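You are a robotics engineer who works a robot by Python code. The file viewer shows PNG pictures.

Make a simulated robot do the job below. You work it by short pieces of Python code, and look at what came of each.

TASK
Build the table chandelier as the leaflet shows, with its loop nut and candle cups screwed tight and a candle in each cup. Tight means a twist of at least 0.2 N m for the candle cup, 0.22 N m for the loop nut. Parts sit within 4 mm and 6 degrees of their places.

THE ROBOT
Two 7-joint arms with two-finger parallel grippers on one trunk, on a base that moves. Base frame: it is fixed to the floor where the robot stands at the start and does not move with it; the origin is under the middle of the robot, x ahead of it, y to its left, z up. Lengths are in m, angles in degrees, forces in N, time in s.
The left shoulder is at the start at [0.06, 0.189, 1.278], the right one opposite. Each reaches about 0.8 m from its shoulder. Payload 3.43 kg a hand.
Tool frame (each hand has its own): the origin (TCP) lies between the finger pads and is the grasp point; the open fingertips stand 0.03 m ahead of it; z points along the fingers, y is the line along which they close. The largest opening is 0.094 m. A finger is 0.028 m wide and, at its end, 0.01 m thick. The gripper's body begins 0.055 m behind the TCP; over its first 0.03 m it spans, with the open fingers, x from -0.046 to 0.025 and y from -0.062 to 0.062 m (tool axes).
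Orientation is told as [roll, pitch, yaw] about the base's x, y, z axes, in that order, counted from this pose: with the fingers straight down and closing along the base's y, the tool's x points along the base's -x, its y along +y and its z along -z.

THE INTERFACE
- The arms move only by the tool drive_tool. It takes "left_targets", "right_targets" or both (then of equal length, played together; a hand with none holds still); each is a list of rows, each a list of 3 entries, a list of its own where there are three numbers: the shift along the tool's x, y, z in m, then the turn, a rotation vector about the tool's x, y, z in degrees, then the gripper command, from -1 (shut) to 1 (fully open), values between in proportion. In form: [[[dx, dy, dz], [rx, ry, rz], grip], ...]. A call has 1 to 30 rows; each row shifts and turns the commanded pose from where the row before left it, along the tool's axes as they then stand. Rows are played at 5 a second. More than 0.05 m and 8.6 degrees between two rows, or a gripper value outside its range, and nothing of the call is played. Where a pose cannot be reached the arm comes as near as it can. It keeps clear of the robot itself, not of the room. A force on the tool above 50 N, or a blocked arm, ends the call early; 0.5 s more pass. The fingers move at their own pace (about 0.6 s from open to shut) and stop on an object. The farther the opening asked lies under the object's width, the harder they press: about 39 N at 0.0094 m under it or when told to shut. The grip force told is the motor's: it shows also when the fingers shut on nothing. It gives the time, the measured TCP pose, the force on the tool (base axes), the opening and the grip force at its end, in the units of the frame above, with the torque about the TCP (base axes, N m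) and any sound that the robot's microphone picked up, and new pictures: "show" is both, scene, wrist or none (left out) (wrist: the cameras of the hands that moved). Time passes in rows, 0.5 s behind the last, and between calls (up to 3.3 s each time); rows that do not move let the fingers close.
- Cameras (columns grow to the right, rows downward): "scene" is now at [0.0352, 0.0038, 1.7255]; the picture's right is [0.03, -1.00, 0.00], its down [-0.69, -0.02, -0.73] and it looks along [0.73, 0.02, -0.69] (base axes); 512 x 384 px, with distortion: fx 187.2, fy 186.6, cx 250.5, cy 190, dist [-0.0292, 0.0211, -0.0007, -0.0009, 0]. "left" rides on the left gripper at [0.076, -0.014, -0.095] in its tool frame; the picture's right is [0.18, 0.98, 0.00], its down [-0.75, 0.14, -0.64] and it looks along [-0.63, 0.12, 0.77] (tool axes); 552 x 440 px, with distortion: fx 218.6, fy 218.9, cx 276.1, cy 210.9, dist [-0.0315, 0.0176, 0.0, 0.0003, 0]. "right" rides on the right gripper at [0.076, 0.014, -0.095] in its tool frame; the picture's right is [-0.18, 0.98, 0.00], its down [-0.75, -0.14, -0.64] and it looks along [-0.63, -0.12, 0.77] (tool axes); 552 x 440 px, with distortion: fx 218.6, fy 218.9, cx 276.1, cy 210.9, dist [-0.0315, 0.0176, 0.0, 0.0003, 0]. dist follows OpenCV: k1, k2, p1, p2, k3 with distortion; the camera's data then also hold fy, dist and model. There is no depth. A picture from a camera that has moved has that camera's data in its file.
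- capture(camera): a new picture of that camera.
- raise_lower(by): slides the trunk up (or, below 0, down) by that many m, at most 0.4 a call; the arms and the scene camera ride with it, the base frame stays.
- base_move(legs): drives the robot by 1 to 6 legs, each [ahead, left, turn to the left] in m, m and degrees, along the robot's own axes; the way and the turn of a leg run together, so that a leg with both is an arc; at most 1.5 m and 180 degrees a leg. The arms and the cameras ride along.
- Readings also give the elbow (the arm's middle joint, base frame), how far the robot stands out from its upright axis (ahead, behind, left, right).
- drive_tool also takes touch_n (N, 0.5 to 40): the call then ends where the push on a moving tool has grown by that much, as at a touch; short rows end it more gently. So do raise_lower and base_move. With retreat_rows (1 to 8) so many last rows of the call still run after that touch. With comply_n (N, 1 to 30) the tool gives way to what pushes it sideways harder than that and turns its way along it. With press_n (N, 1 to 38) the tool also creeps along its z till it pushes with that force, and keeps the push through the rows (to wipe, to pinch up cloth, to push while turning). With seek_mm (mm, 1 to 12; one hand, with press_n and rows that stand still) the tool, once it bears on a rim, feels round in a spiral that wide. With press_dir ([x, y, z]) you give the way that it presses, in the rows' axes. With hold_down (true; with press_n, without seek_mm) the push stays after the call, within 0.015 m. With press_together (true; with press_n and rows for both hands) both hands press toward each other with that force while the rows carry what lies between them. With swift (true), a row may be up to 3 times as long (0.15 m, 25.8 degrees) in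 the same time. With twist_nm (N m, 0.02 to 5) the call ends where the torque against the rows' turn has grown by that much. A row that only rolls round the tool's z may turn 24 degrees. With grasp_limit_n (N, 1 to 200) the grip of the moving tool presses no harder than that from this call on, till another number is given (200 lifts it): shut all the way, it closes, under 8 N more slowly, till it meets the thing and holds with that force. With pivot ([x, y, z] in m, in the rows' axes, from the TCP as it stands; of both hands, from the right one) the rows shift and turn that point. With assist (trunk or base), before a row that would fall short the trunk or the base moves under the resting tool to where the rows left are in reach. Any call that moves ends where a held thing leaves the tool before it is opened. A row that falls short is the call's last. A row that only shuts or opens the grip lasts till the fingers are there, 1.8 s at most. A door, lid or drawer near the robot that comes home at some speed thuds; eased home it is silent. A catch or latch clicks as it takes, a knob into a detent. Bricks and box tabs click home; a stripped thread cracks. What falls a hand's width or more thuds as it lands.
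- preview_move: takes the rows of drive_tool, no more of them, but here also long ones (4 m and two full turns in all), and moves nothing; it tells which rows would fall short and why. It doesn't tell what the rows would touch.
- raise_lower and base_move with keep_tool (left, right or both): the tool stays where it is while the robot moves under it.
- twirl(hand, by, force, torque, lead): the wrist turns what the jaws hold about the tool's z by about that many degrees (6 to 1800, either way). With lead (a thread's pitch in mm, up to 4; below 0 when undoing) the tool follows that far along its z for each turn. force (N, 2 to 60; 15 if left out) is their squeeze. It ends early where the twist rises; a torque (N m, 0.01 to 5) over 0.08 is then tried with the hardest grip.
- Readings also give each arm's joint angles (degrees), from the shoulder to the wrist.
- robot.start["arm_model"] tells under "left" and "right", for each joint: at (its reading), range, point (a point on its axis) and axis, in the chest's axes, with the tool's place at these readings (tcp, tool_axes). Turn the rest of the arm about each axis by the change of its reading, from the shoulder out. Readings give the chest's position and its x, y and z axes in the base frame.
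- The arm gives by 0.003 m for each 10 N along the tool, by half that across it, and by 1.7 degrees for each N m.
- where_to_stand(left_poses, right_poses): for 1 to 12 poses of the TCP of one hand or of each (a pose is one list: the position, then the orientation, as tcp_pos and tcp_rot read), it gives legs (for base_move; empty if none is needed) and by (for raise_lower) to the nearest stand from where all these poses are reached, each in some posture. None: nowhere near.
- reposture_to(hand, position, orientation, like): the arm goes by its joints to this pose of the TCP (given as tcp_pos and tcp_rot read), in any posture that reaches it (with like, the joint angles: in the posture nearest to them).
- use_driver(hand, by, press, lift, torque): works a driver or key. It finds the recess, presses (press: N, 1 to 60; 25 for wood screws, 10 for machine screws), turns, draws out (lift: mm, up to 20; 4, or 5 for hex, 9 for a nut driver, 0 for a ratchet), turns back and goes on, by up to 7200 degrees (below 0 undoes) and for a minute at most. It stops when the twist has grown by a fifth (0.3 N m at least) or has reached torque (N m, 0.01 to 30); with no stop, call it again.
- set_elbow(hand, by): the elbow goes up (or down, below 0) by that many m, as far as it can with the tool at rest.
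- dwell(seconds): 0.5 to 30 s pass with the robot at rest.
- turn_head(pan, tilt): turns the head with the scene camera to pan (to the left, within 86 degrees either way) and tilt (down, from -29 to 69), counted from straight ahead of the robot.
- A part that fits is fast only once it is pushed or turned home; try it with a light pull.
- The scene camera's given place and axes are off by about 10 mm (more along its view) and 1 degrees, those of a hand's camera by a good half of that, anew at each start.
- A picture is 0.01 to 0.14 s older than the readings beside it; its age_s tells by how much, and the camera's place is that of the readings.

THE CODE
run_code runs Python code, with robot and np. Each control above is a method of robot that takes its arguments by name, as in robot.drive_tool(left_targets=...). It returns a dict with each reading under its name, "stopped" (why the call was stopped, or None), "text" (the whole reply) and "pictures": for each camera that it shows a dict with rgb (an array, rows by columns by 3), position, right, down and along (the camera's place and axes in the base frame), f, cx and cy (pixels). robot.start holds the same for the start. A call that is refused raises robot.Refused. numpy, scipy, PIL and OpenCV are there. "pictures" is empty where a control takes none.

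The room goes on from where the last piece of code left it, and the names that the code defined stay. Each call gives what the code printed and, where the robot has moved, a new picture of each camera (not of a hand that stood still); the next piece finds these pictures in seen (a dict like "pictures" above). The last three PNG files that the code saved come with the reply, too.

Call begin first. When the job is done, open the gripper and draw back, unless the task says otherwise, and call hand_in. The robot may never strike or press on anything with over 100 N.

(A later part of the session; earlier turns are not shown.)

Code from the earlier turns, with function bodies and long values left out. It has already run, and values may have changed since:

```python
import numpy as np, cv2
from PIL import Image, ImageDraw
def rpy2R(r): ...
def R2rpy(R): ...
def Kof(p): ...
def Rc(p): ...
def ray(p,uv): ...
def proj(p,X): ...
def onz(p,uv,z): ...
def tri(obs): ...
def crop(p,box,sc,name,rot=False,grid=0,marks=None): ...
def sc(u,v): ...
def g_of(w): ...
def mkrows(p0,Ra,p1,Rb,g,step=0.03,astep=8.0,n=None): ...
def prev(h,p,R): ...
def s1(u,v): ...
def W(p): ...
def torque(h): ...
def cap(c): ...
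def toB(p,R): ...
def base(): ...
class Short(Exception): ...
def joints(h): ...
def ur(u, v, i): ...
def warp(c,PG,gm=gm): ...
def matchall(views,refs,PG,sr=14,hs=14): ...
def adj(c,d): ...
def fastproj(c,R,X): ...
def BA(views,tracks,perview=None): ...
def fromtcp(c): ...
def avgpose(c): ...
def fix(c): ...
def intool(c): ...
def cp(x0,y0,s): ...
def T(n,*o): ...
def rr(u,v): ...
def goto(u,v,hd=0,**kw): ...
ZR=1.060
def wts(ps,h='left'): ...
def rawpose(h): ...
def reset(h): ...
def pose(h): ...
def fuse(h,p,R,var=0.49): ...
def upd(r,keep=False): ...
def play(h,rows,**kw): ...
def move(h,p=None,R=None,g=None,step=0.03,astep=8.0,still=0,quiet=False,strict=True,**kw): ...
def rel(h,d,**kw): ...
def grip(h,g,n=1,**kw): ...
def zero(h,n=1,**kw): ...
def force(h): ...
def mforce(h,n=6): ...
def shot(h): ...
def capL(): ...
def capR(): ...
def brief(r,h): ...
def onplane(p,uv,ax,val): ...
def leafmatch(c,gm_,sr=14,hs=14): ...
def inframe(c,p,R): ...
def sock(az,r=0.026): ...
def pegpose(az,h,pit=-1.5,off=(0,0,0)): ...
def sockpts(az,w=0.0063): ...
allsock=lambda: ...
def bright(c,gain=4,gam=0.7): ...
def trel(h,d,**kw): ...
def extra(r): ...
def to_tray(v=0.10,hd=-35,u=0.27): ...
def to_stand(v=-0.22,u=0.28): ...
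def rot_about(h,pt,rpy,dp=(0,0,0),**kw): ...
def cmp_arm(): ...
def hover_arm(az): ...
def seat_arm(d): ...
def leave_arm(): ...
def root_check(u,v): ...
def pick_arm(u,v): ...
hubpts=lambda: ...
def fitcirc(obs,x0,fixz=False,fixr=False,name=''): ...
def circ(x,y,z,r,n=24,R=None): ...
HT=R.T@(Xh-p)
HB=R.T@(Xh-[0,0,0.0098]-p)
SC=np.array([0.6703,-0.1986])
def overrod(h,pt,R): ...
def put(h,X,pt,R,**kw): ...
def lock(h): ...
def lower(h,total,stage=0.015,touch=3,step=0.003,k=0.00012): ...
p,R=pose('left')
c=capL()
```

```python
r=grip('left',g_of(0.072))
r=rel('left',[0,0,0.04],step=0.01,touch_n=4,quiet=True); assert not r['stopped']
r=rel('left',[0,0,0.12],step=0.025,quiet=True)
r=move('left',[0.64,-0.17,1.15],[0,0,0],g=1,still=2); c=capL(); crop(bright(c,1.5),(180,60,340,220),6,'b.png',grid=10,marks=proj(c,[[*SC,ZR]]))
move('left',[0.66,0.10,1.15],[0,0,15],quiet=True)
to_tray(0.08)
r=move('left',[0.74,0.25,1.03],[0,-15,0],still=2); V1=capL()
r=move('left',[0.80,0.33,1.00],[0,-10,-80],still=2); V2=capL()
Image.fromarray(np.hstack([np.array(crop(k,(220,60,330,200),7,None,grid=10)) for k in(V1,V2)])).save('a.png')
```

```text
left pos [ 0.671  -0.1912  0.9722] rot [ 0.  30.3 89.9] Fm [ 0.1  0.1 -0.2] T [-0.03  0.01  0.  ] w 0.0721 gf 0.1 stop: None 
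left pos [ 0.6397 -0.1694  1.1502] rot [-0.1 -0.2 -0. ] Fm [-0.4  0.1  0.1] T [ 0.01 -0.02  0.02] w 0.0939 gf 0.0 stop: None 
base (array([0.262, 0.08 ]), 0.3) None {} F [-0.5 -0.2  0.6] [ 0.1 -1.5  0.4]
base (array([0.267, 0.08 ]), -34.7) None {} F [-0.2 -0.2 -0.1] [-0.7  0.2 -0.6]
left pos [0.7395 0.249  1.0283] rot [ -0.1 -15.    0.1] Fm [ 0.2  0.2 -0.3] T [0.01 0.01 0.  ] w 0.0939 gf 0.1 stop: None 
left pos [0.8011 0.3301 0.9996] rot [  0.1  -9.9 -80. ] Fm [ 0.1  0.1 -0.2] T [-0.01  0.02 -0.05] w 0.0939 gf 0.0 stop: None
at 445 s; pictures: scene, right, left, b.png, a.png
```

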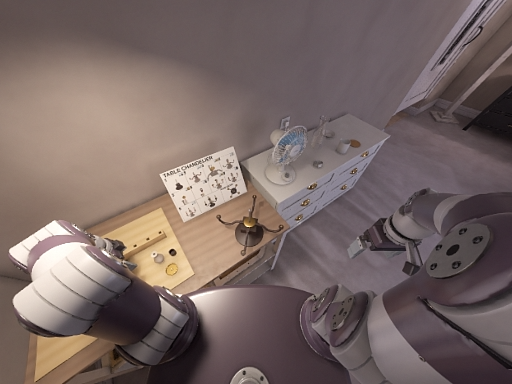

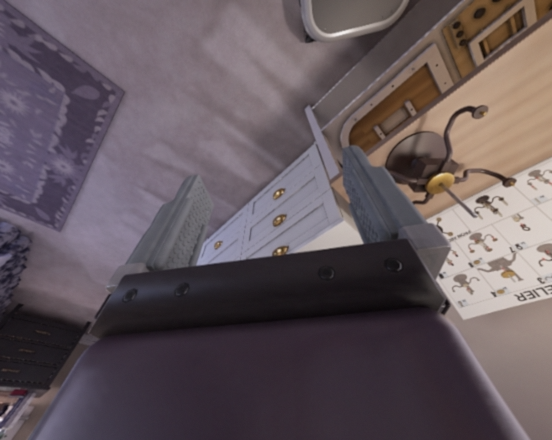

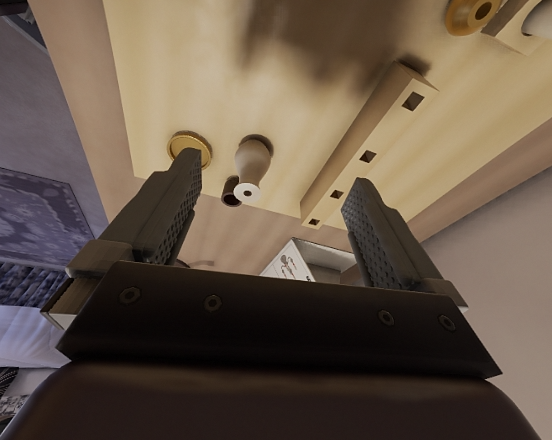

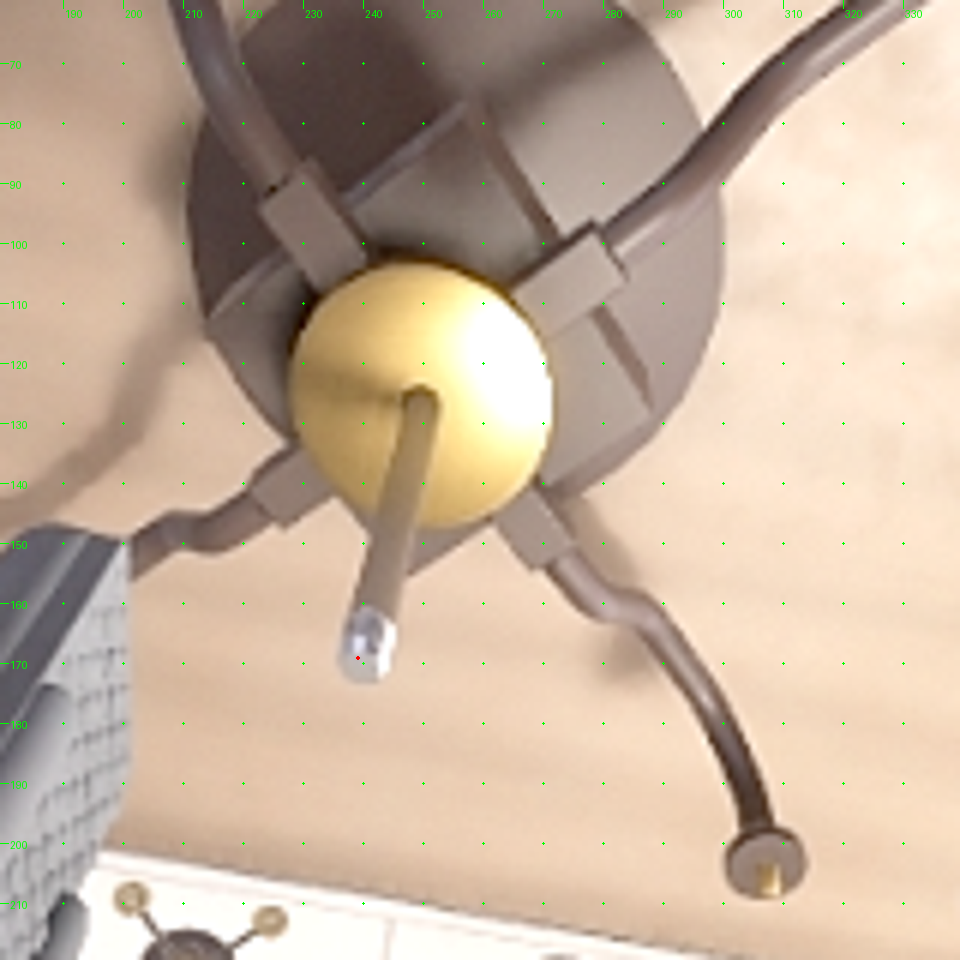

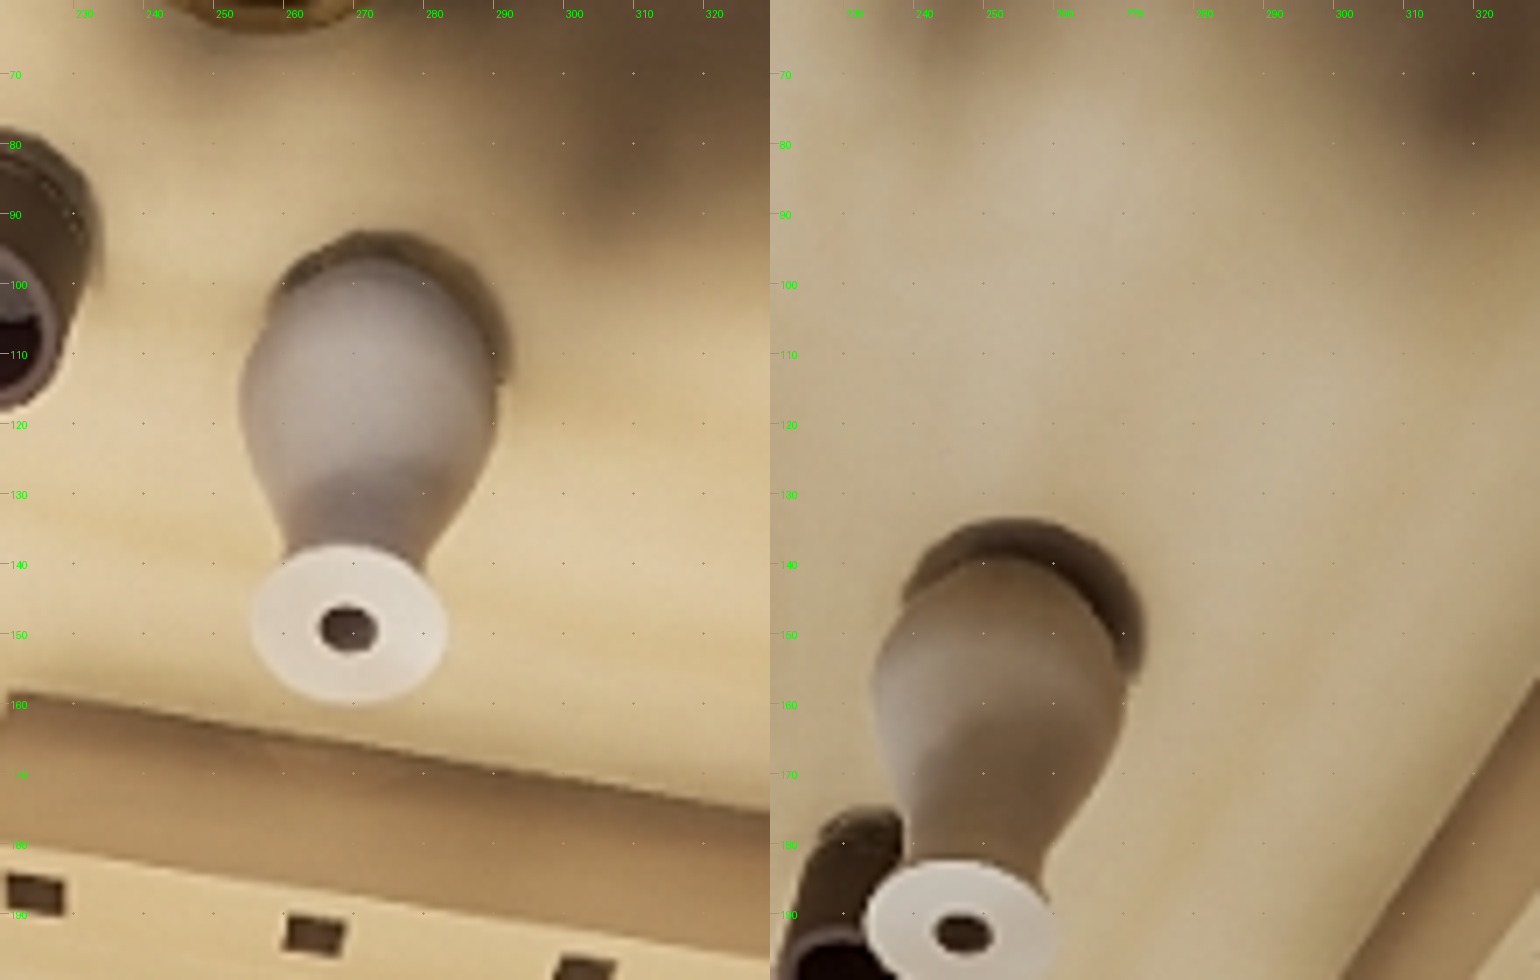

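```python
a=cp(220,60,7);b=cp(220-110,60,7)
vt_=T('vase hole',(V1,a(348,629)),(V2,b(963,934)))
fl=fitcirc([(V1,[a(*k) for k in[(249,622),(448,628),(348,544),(355,704)]]),(V2,[b(*k) for k in[(866,918),(1062,932),(958,860)]])],[0.796,0.246,0.9076,0.016],name='flange')
print('belly r',np.linalg.norm(onz(V1,a(239,395),0.856)-onz(V1,a(497,405),0.856))/2,'hole r',np.linalg.norm(onz(V1,a(319,629),0.9076)-onz(V1,a(377,630),0.9076))/2)
r=move('left',[0.796,0.246,1.0],[0,0,0],g=g_of(0.05),quiet=True)
r=move('left',[vt_[0],vt_[1],0.95],[0,0,0],step=0.015,still=2); c=capL()
crop(c,(220,100,340,220),7,'a.png',grid=10,marks=proj(c,circ(*vt_,fl[3])))
```

```text
vase hole [0.7963 0.2462 0.9087] [[-0.1, 0.1], [-0.1, -0.1]]
flange [0.7965 0.2462 0.9084 0.015 ] rms mm 0.17
belly r 0.021895903466681448 hole r 0.004448611918592288
left pos [0.7963 0.2464 0.95  ] rot [0.1 0.  0. ] Fm [ 0.4 -0.2 -0.1] T [-0.01 -0.02  0.01] w 0.0499 gf 0.0 stop: None
at 449 s; pictures: scene, left, a.png
```

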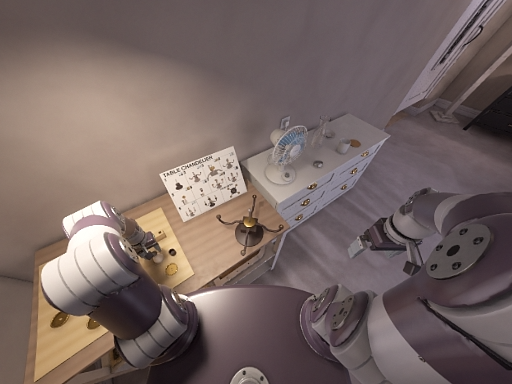

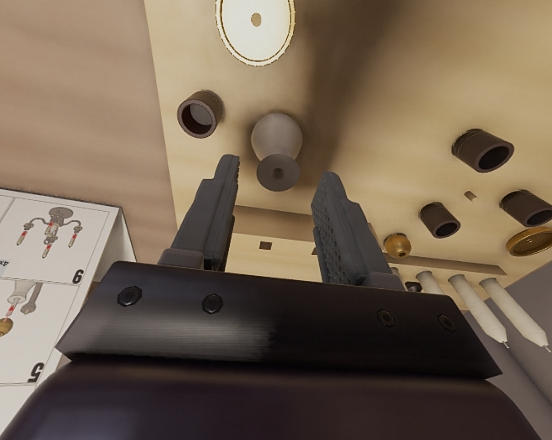

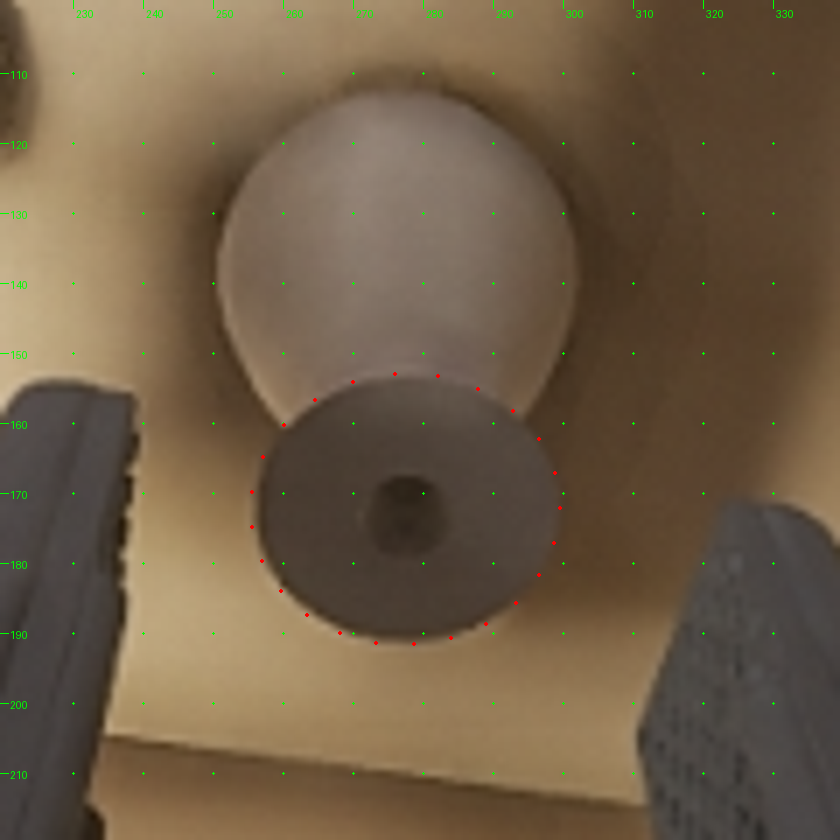

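```python
r=move('left',[vt_[0],vt_[1]+0.0002,0.9235],[0,0,0],step=0.008,touch_n=3,still=2); c0=capL()
r=grip('left',-1,grasp_limit_n=22); r=zero('left',3); brief(r,'left'); c1=capL()
r=rel('left',[0,0,0.025],step=0.004,touch_n=6,still=5); c2=capL()
Image.fromarray(np.hstack([np.array(crop(k,(235,115,325,225),5.5,None,grid=10)) for k in(c0,c1,c2)])).save('a.png')
```

```text
left pos [0.796  0.246  0.9236] rot [ 0.1 -0.   0. ] Fm [ 0.2 -0.2  0.1] T [ 0.02 -0.02  0.05] w 0.0499 gf 0.0 stop: None 
left pos [0.7959 0.2456 0.9237] rot [ 0.1 -0.   0. ] Fm [ 0.1 -0.   0.2] T [-0.03 -0.05  0.  ] w 0.0288 gf 22.8 stop: None 
left pos [0.7959 0.2456 0.9237] rot [ 0.1 -0.   0. ] Fm [-0.1  0.1  0.1] T [-0.01 -0.01 -0.04] w 0.0288 gf 23.5 stop: None 
left pos [0.796  0.2462 0.9489] rot [ 0.1 -0.   0. ] Fm [-0.  -0.1 -0.6] T [ 0.05 -0.02 -0.01] w 0.0288 gf 23.2 stop: None
at 455 s; pictures: scene, left, a.png
```

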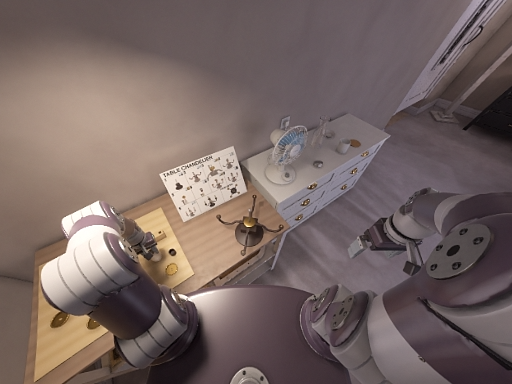

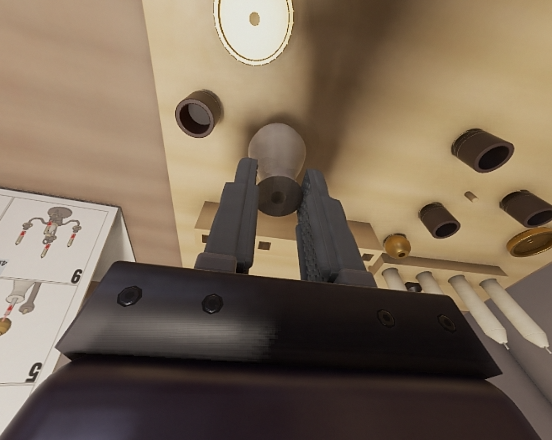

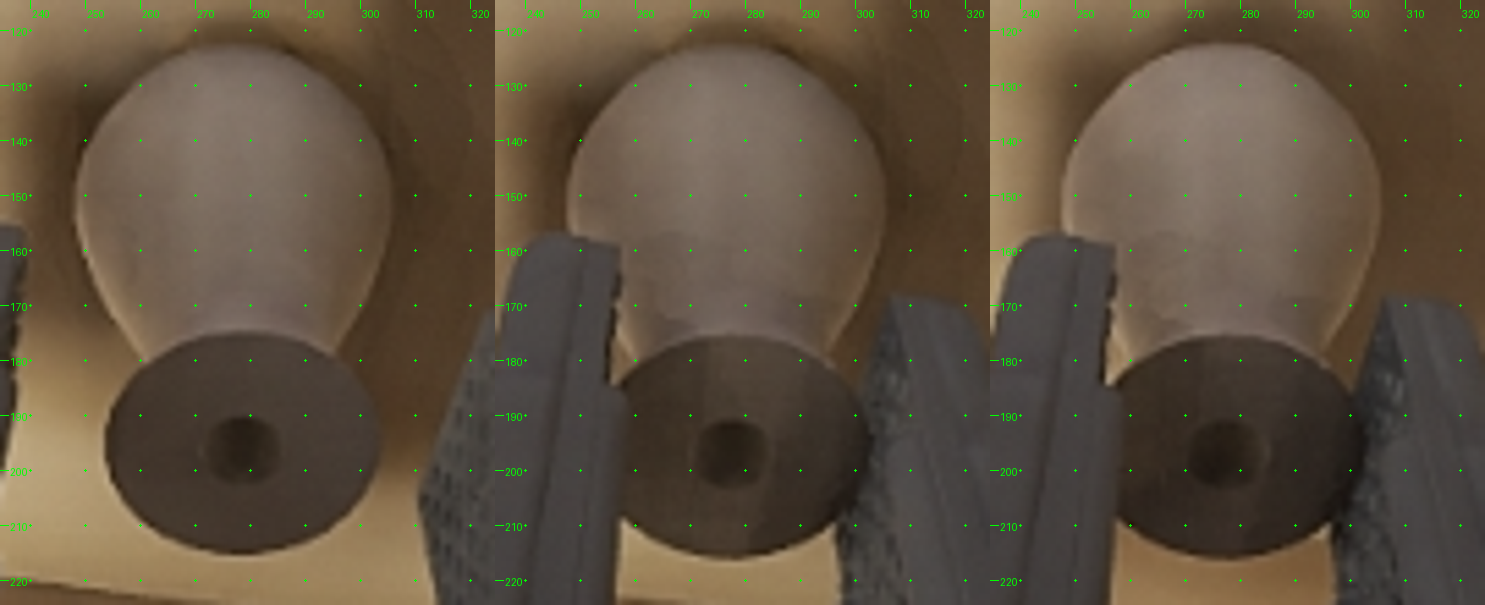

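```python
a=cp(235,115,5.5)
Xt=onz(c0,a(242,451),0.9085); p,R=c1['tcp']; VB=R.T@(np.array([Xt[0],Xt[1],0.8283])-p); RV=R.copy(); print(Xt,VB)
r=rel('left',[0,0,0.08],step=0.02,quiet=True)
r=move('left',[0.74,0.16,1.20],[0,0,-20],quiet=True)
to_stand()
r=put('left',[SC[0]+0.0,SC[1],ZR+0.035],VB,RV,still=2); joints('left'); c=capL()
r=move('right',[0.62,-0.42,1.15],[0,-20,60],quiet=True)
r=move('right',[0.665,-0.34,1.09],[0,-45,85],still=2); joints('right'); q=capR()
p,R=pose('left')
crop(bright(c,1.5),(225,60,335,220),6,'a.png',grid=10,marks=proj(c,[[*SC,ZR],[*SC,ZR-0.05],[*SC,0.948]]))
crop(q,(220,100,340,260),6,'b.png',grid=10,marks=proj(q,[[*SC,ZR],[*SC,ZR-0.05],p+R@VB,p+R@(VB-[0,0,0.08])]))
```

```text
[0.7963 0.2459 0.9085] [-0.0003 -0.0001  0.0953]
base (array([0.27 , 0.068]), 0.4) None {} F [ 0.5 -0.6 -0.6] [-0.6 -0.7  1.1]
base (array([ 0.28 , -0.219]), 0.0) None {} F [-0.   0.6 -0.8] [-0.5 -0.5 -0.8]
left pos [ 0.6688 -0.1997  1.1893] rot [-0.1 -0.2  0.2] Fm [-0.  -0.3 -0.5] T [ 0.   -0.02 -0.03] w 0.0288 gf 23.4 stop: None 
[-27.3, 7.7, 36.2, 92.8, 0.1, 43.1, 27.5] elbow [ 0.48  -0.104  1.569] chest z 1.3199
right pos [ 0.6653 -0.3391  1.0897] rot [ -0.  -45.1  85. ] Fm [0.1 0.2 0.1] T [-0.   -0.01 -0.01] w 0.094 gf 0.1 stop: None 
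[13.7, 16.7, 56.0, 90.1, 65.8, 50.0, -157.5] elbow [ 0.542 -0.456  1.484] chest z 1.3175
at 472 s; pictures: scene, right, left, a.png, b.png
```

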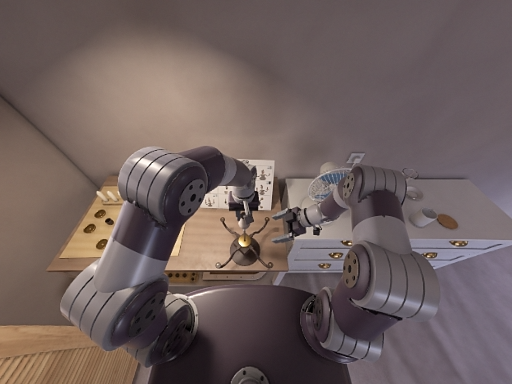

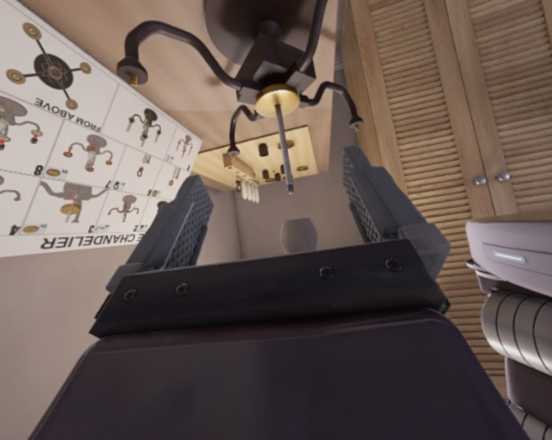

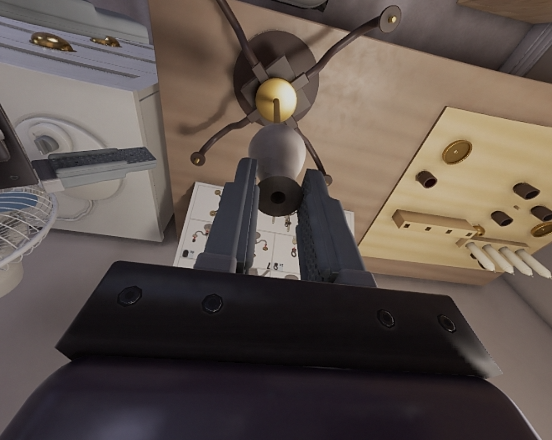

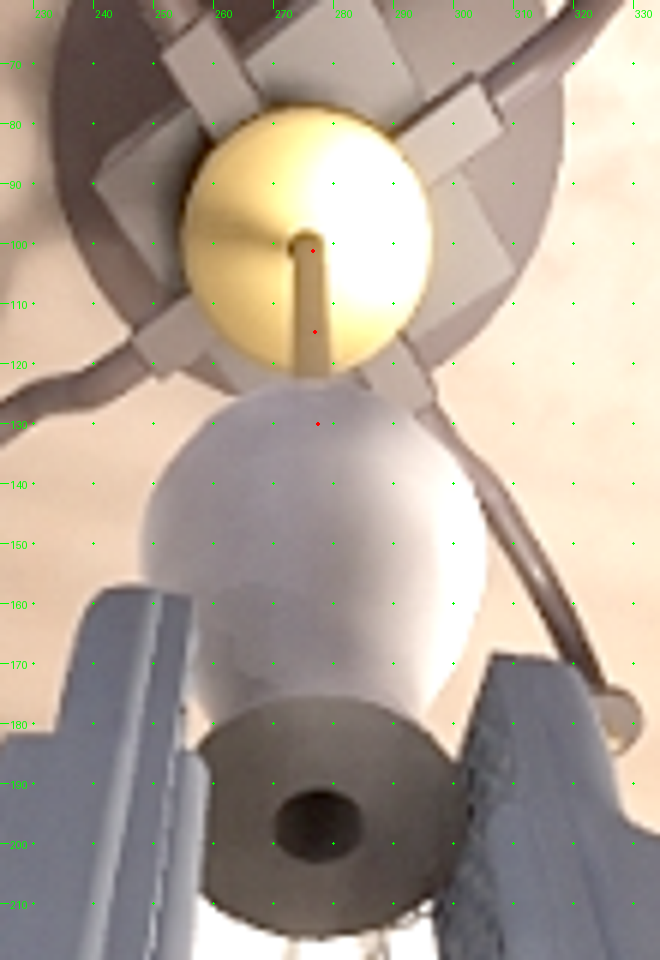

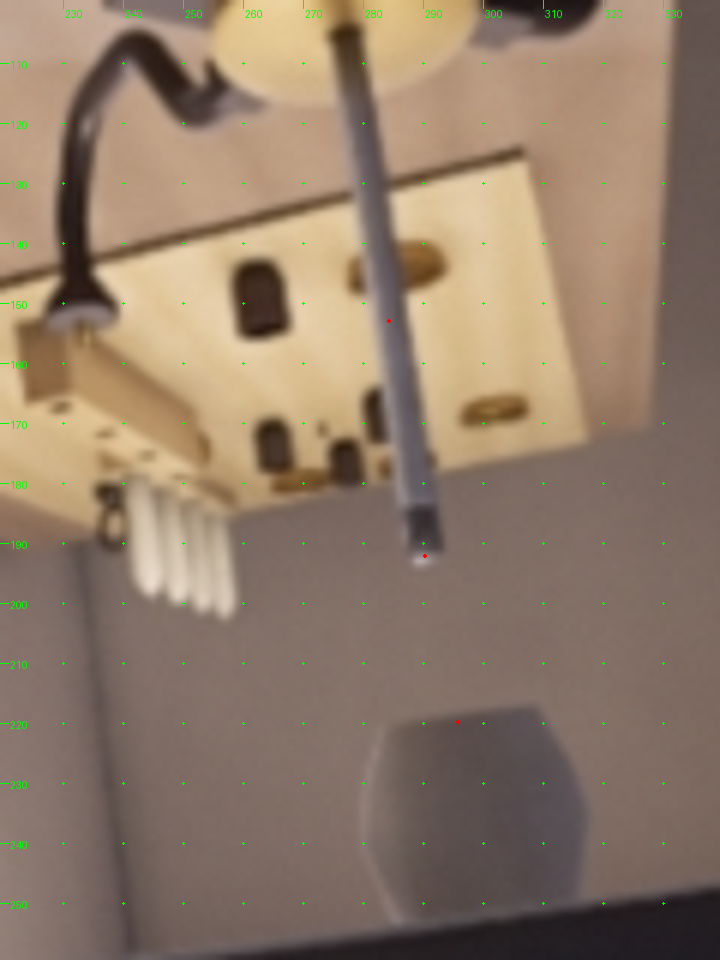

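```python
lock('left')
r=put('left',[SC[0]+0.0012,SC[1]-0.0008,ZR+0.004],VB,RV,step=0.008,touch_n=3,still=3); c=capL(); q=capR()
p,R=pose('left')
crop(bright(c,1.5),(245,95,310,175),10,'a.png',grid=10,marks=proj(c,[p+R@(VB+[0,0,k]) for k in(-0.05,0,0.04,0.07,0.11)]))
crop(bright(q,1.5),(265,160,325,235),12,'b.png',grid=10,marks=proj(q,[p+R@(VB+[0,0,k]) for k in(-0.03,0,0.01,0.03)]))
```

```text
left pos [ 0.6722 -0.1959  1.1603] rot [ 0.1  0.  -0.1] Fm [-0.  -0.1 -0.9] T [0.01 0.01 0.01] w 0.0288 gf 22.9 stop: None
at 474 s; pictures: scene, left, a.png, b.png
```

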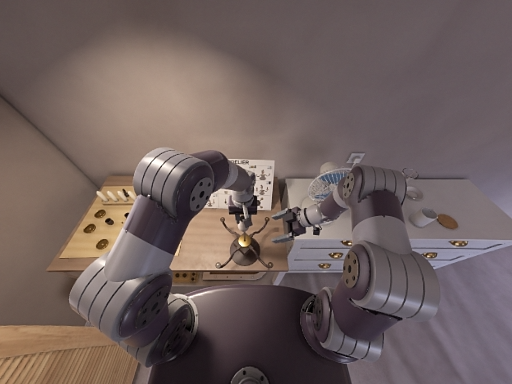

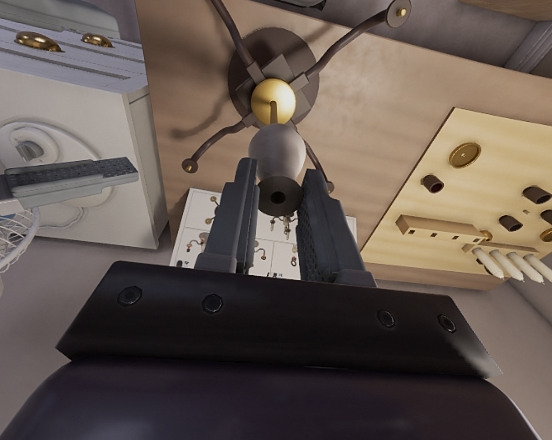

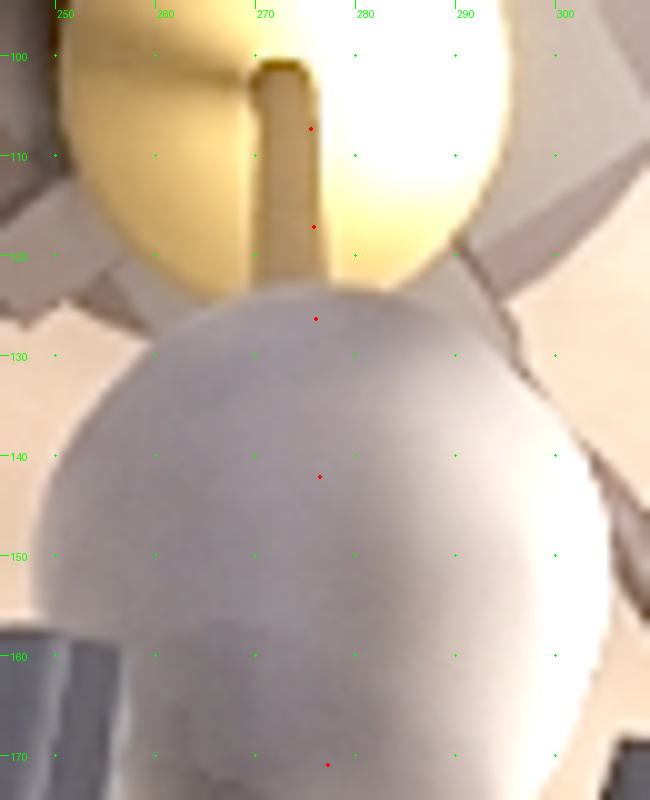

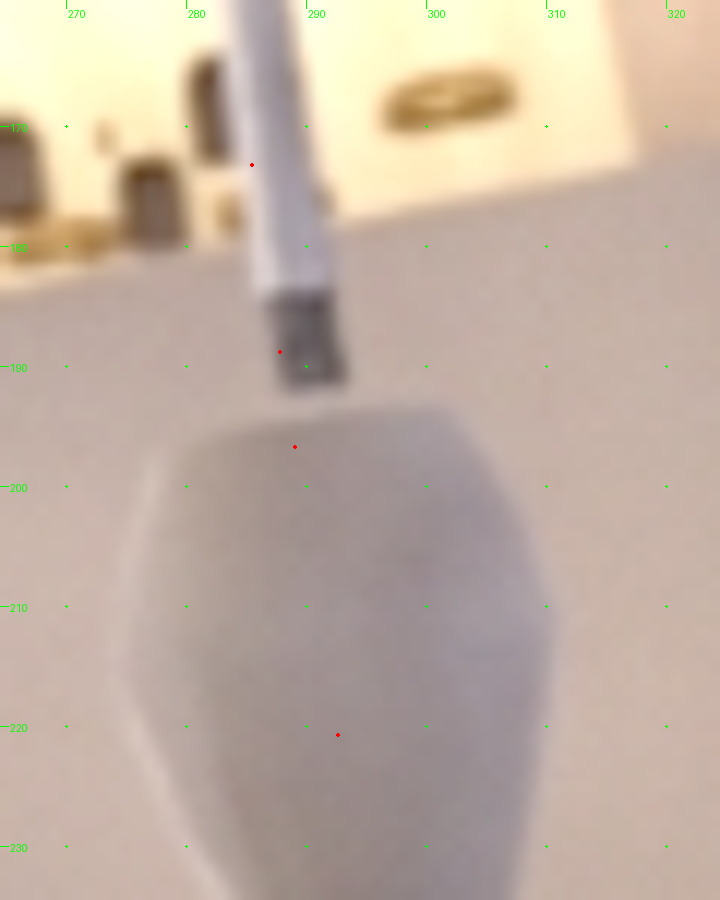

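```python
r=rel('left',[0,-0.0030,-0.001],step=0.002,still=3); c=capL(); q=capR()
p,R=pose('left')
crop(bright(c,1.5),(245,95,310,175),10,'a.png',grid=10,marks=proj(c,[p+R@(VB+[0,0,k]) for k in(-0.05,0,0.04,0.07,0.11)]))
crop(bright(q,1.5),(265,160,325,235),12,'b.png',grid=10)
```

```text
left pos [ 0.6725 -0.1988  1.1591] rot [ 0.1  0.  -0.1] Fm [-0.4 -0.4 -0.1] T [-0.02 -0.01  0.01] w 0.0288 gf 23.2 stop: None
at 476 s; pictures: scene, a.png, b.png
```

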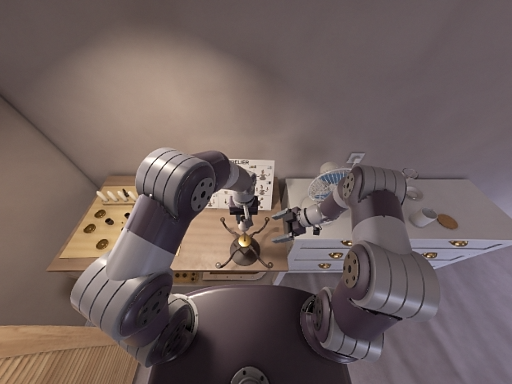

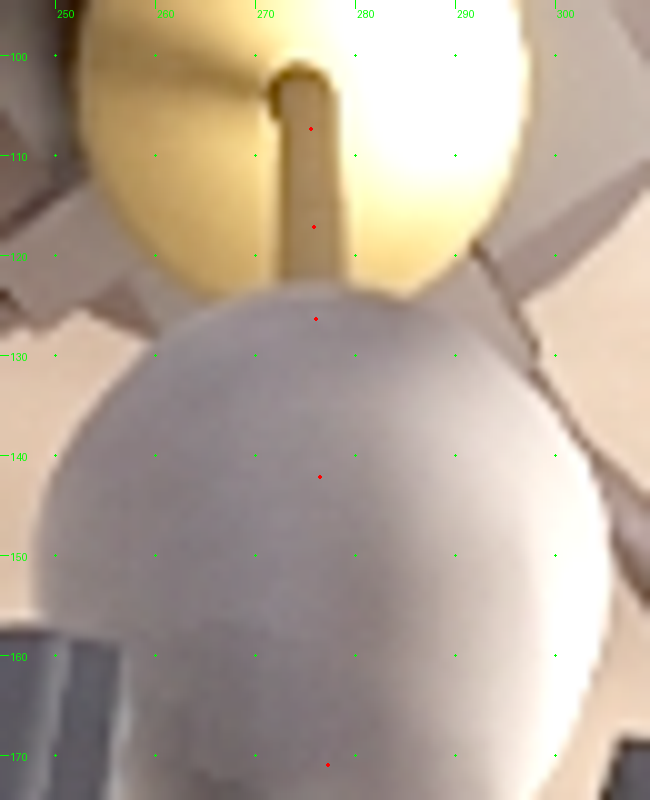

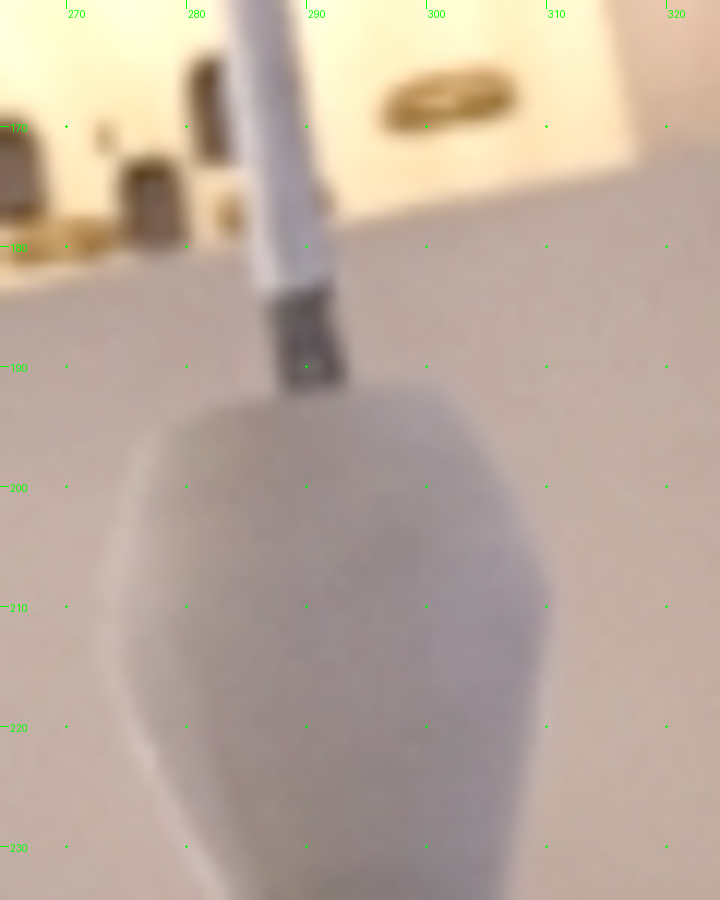

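```python
r=rel('left',[-0.0004,-0.0001,0],still=1,quiet=True)
r=lower('left',0.125,stage=0.02)
p,R=pose('left'); print('vase bottom',p+R@VB); q=capR(); crop(bright(q,1.5),(245,90,335,250),6,'b.png',grid=10)
```

```text
left pos [ 0.6721 -0.1988  1.1388] rot [ 0.1  0.  -0.1] Fm [-0.  -0.2 -0.7] T [ 0.02  0.01 -0.02] w 0.0288 gf 23.6 stop: None 
left pos [ 0.6725 -0.1989  1.1191] rot [ 0.1  0.  -0.1] Fm [-1.  -0.7 -0.3] T [ 0.08  0.01 -0.03] w 0.0288 gf 23.1 stop: None 
left pos [ 0.6725 -0.1982  1.0995] rot [ 0.   0.  -0.1] F [-1.2 -1.3 -1.5] T [-0.05  0.    0.03] w 0.0288 gf 22.8 stop: stopped in row 8 (left hand): the force on the tool changed by as much as was asked; the commanded pose now lies on the row's line, as far along as the tool got 
vase bottom [ 0.6728 -0.1983  1.0042]
at 483 s; pictures: scene, left, b.png
```

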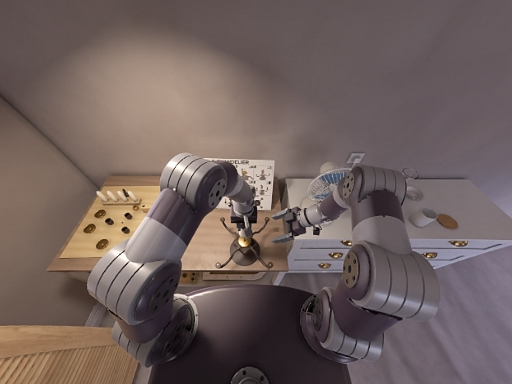

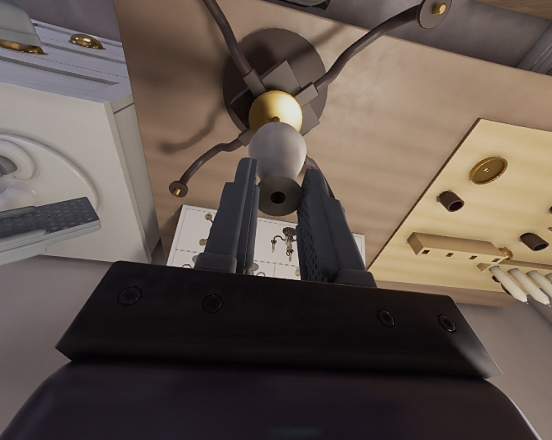

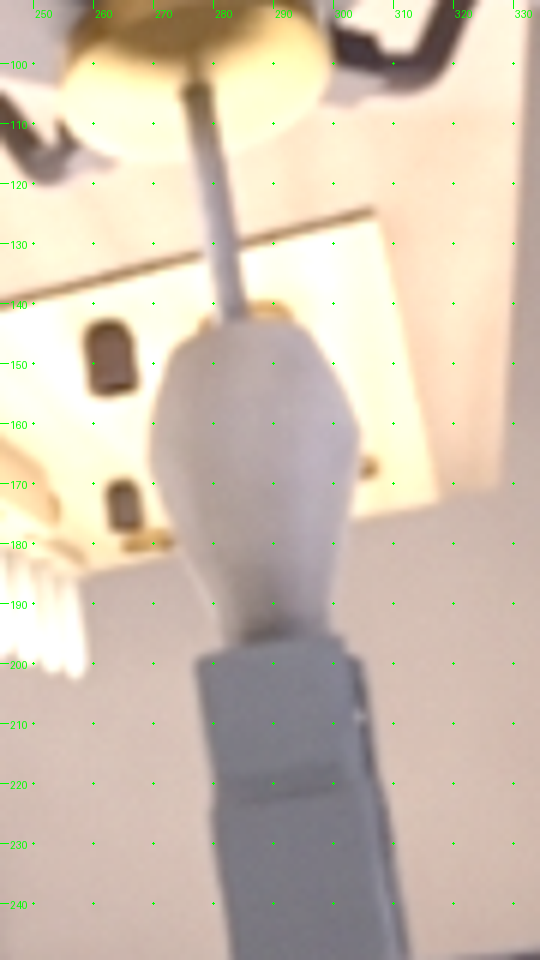

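```python
r=rel('left',[-0.0007,-0.0004,0],still=5)
r=lower('left',0.062,stage=0.012,k=0.0002)
p,R=pose('left'); print('vase bottom',p+R@VB); q=capR(); crop(bright(q,1.5),(245,70,335,230),6,'b.png',grid=10)
```

```text
left pos [ 0.6721 -0.1986  1.0996] rot [ 0.1  0.  -0.1] Fm [-0.6  0.6 -0.5] T [0.02 0.02 0.03] w 0.0288 gf 22.8 stop: None 
left pos [ 0.672  -0.1989  1.0878] rot [ 0.1  0.  -0.1] Fm [-1.2  0.9 -0.5] T [ 0.04  0.08 -0.01] w 0.0288 gf 22.9 stop: None 
left pos [ 0.6719 -0.1988  1.0753] rot [ 0.1  0.  -0.1] Fm [-0.7  0.  -0.5] T [ 0.02 -0.02 -0.04] w 0.0288 gf 23.0 stop: None 
left pos [ 0.6716 -0.1987  1.0631] rot [ 0.1  0.  -0.1] Fm [-2.7 -0.1  0.2] T [0.01 0.01 0.05] w 0.0288 gf 23.3 stop: None 
left pos [ 0.6698 -0.1996  1.0536] rot [ 0.1  0.  -0.1] F [-0.9  1.2 -0.9] T [0.   0.04 0.01] w 0.0288 gf 22.7 stop: stopped in row 6 (left hand): the force on the tool changed by as much as was asked; the commanded pose now lies on the row's line, as far along as the tool got 
vase bottom [ 0.6701 -0.1995  0.9583]
at 491 s; pictures: scene, left, b.png
```

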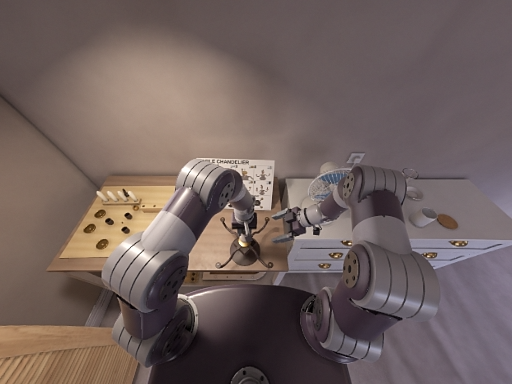

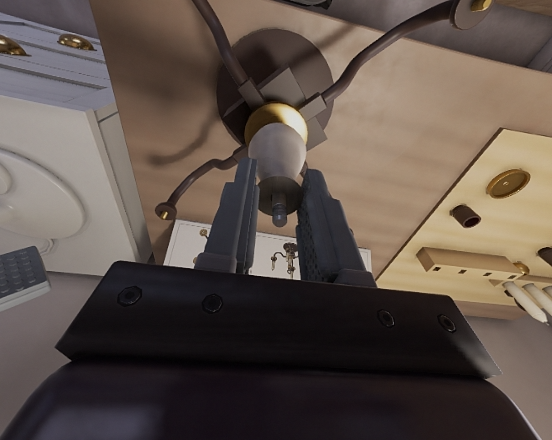

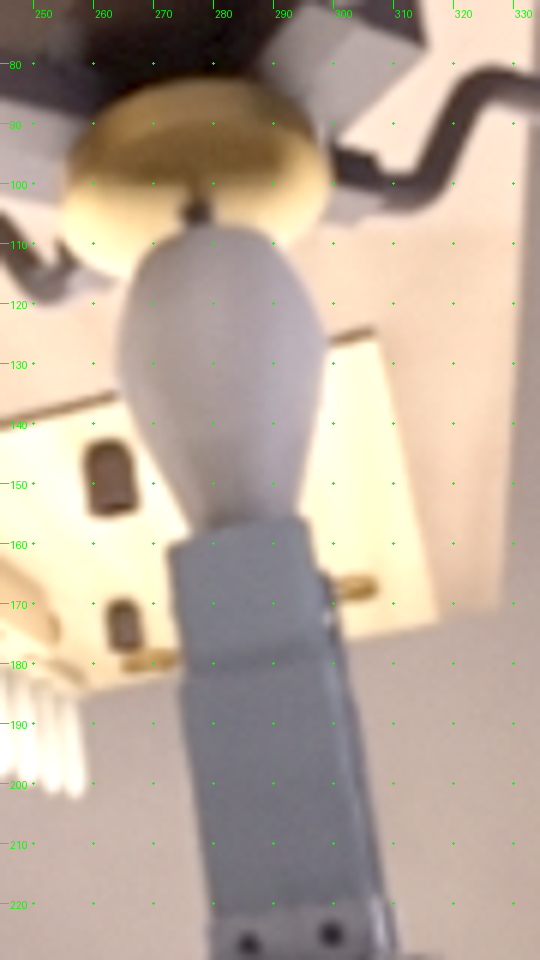

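```python
def ease(h,n=2,k=0.00018):
    for i in range(n):
        F=mforce(h,6)
        if np.hypot(*F[:2])<0.6: break
        rel(h,[F[0]*k,F[1]*k,0],quiet=True)
    print('eased',F.round(1))
ease('left',3)
r=lower('left',0.014,stage=0.007,k=0.0002,step=0.002)
p,R=pose('left'); print('vase bottom',p+R@VB); q=capR(); crop(bright(q,1.5),(245,70,335,230),6,'b.png',grid=10)
```

```text
eased [ 0.1  0.2 -0.3]
left pos [ 0.6697 -0.1992  1.0468] rot [ 0.1  0.1 -0.1] Fm [-2.5  0.1 -0.8] T [-0.05  0.05  0.  ] w 0.0288 gf 23.0 stop: None 
left pos [ 0.6702 -0.1994  1.0408] rot [ 0.1  0.  -0.1] Fm [-0.5 -0.1  1.4] T [0.02 0.03 0.01] w 0.0288 gf 22.9 stop: stopped in row 6 (left hand): the force on the tool changed by as much as was asked; the commanded pose now lies on the row's line, as far along as the tool got 
vase bottom [ 0.6705 -0.1994  0.9455]
at 497 s; pictures: scene, left, b.png
```

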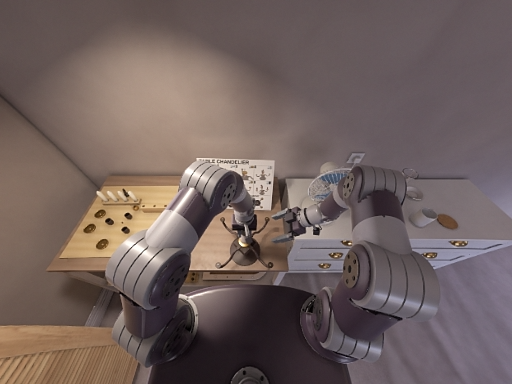

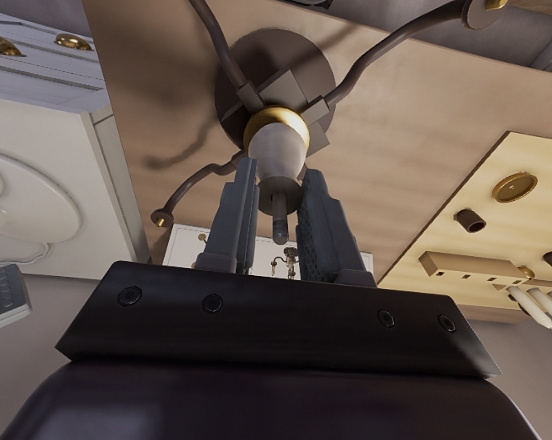

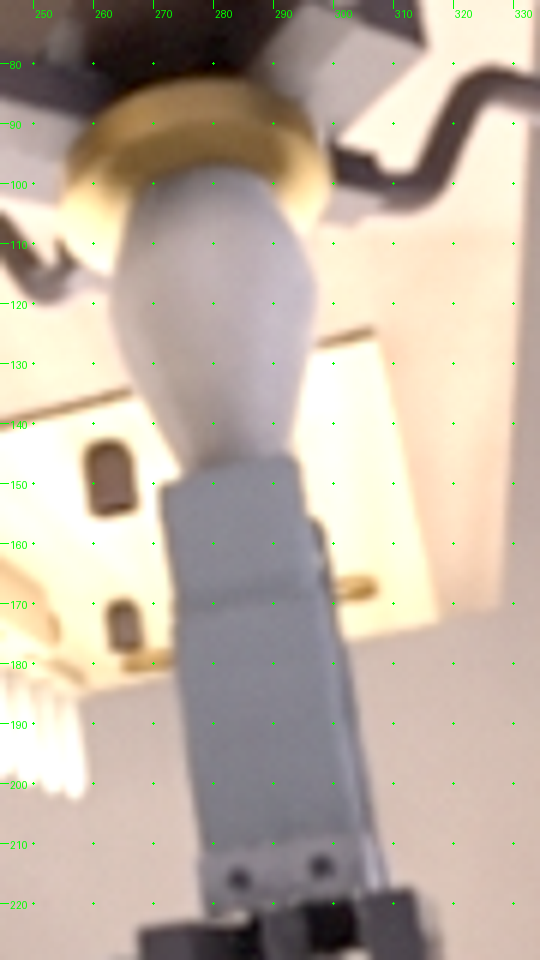

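```python
r=grip('left',g_of(0.05))
r=rel('left',[0,0,0.03],step=0.01,touch_n=4,quiet=True); assert not r['stopped']
r=rel('left',[0,0,0.08],step=0.025,quiet=True,still=2)
q=capR(); crop(bright(q,1.5),(235,70,335,230),6,'b.png',grid=10,marks=proj(q,[[*SC,z] for z in(0.947,1.027,1.06)]))
def park_right():
    move('right',[0.60,-0.42,1.17],[0,-20,55],quiet=True); move('right',[0.50,-0.50,1.22],[0,0,0],quiet=True)
park_right()
move('left',[0.66,0.10,1.15],[0,0,15],quiet=True)
to_tray(0.14)
r=move('left',[0.86,0.44,1.02],[0,-10,0],quiet=True)
r=move('left',[0.88,0.443,0.97],[0,-22,0],still=2); V1=capL()
r=move('left',[0.88,0.38,0.98],[0,-10,50],still=2); V2=capL()
B0=np.array([0.915,0.4427,0.8556])
def box(c,X,h=30):
    u=proj(c,X); return (int(u[0])-h,int(u[1])-h,int(u[0])+h,int(u[1])+h)
def multi(cs,X,h=30,s=10,marks=None,gain=1.5,name='a.png'):
    bs=[box(c,X,h) for c in cs]
    Image.fromarray(np.hstack([np.array(crop(bright(c,gain),b,s,None,grid=10,marks=None if marks is None else proj(c,marks))) for c,b in zip(cs,bs)])).save(name)
    return [cp(b[0]-2*h*i,b[1],s) for i,b in enumerate(bs)]
a,b=multi([V1,V2],B0-[0,0,0.01],marks=[B0])
```

```text
left pos [ 0.6703 -0.1994  1.041 ] rot [ 0.2  0.1 -0.1] Fm [-0.4  0.6 -0.2] T [-0.02  0.01 -0.01] w 0.0495 gf 0.1 stop: None 
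base (array([0.269, 0.14 ]), 0.2) None {} F [-0.5  0.   0. ] [-0.7  0.   0.3]
base (array([0.269, 0.143]), -35.1) None {} F [-0.3  0.3  0.2] [ 0.2 -0.4 -0.7]
left pos [0.8811 0.4397 0.9672] rot [  0.1 -22.2  -0.1] Fm [0.4 0.2 0. ] T [0.   0.01 0.  ] w 0.0495 gf 0.0 stop: None 
left pos [0.8798 0.3795 0.9816] rot [  0.2 -10.2  50. ] Fm [-0.2 -0.  -0.3] T [0.01 0.03 0.03] w 0.0495 gf 0.1 stop: None
at 519 s; pictures: scene, right, left, b.png, a.png
```

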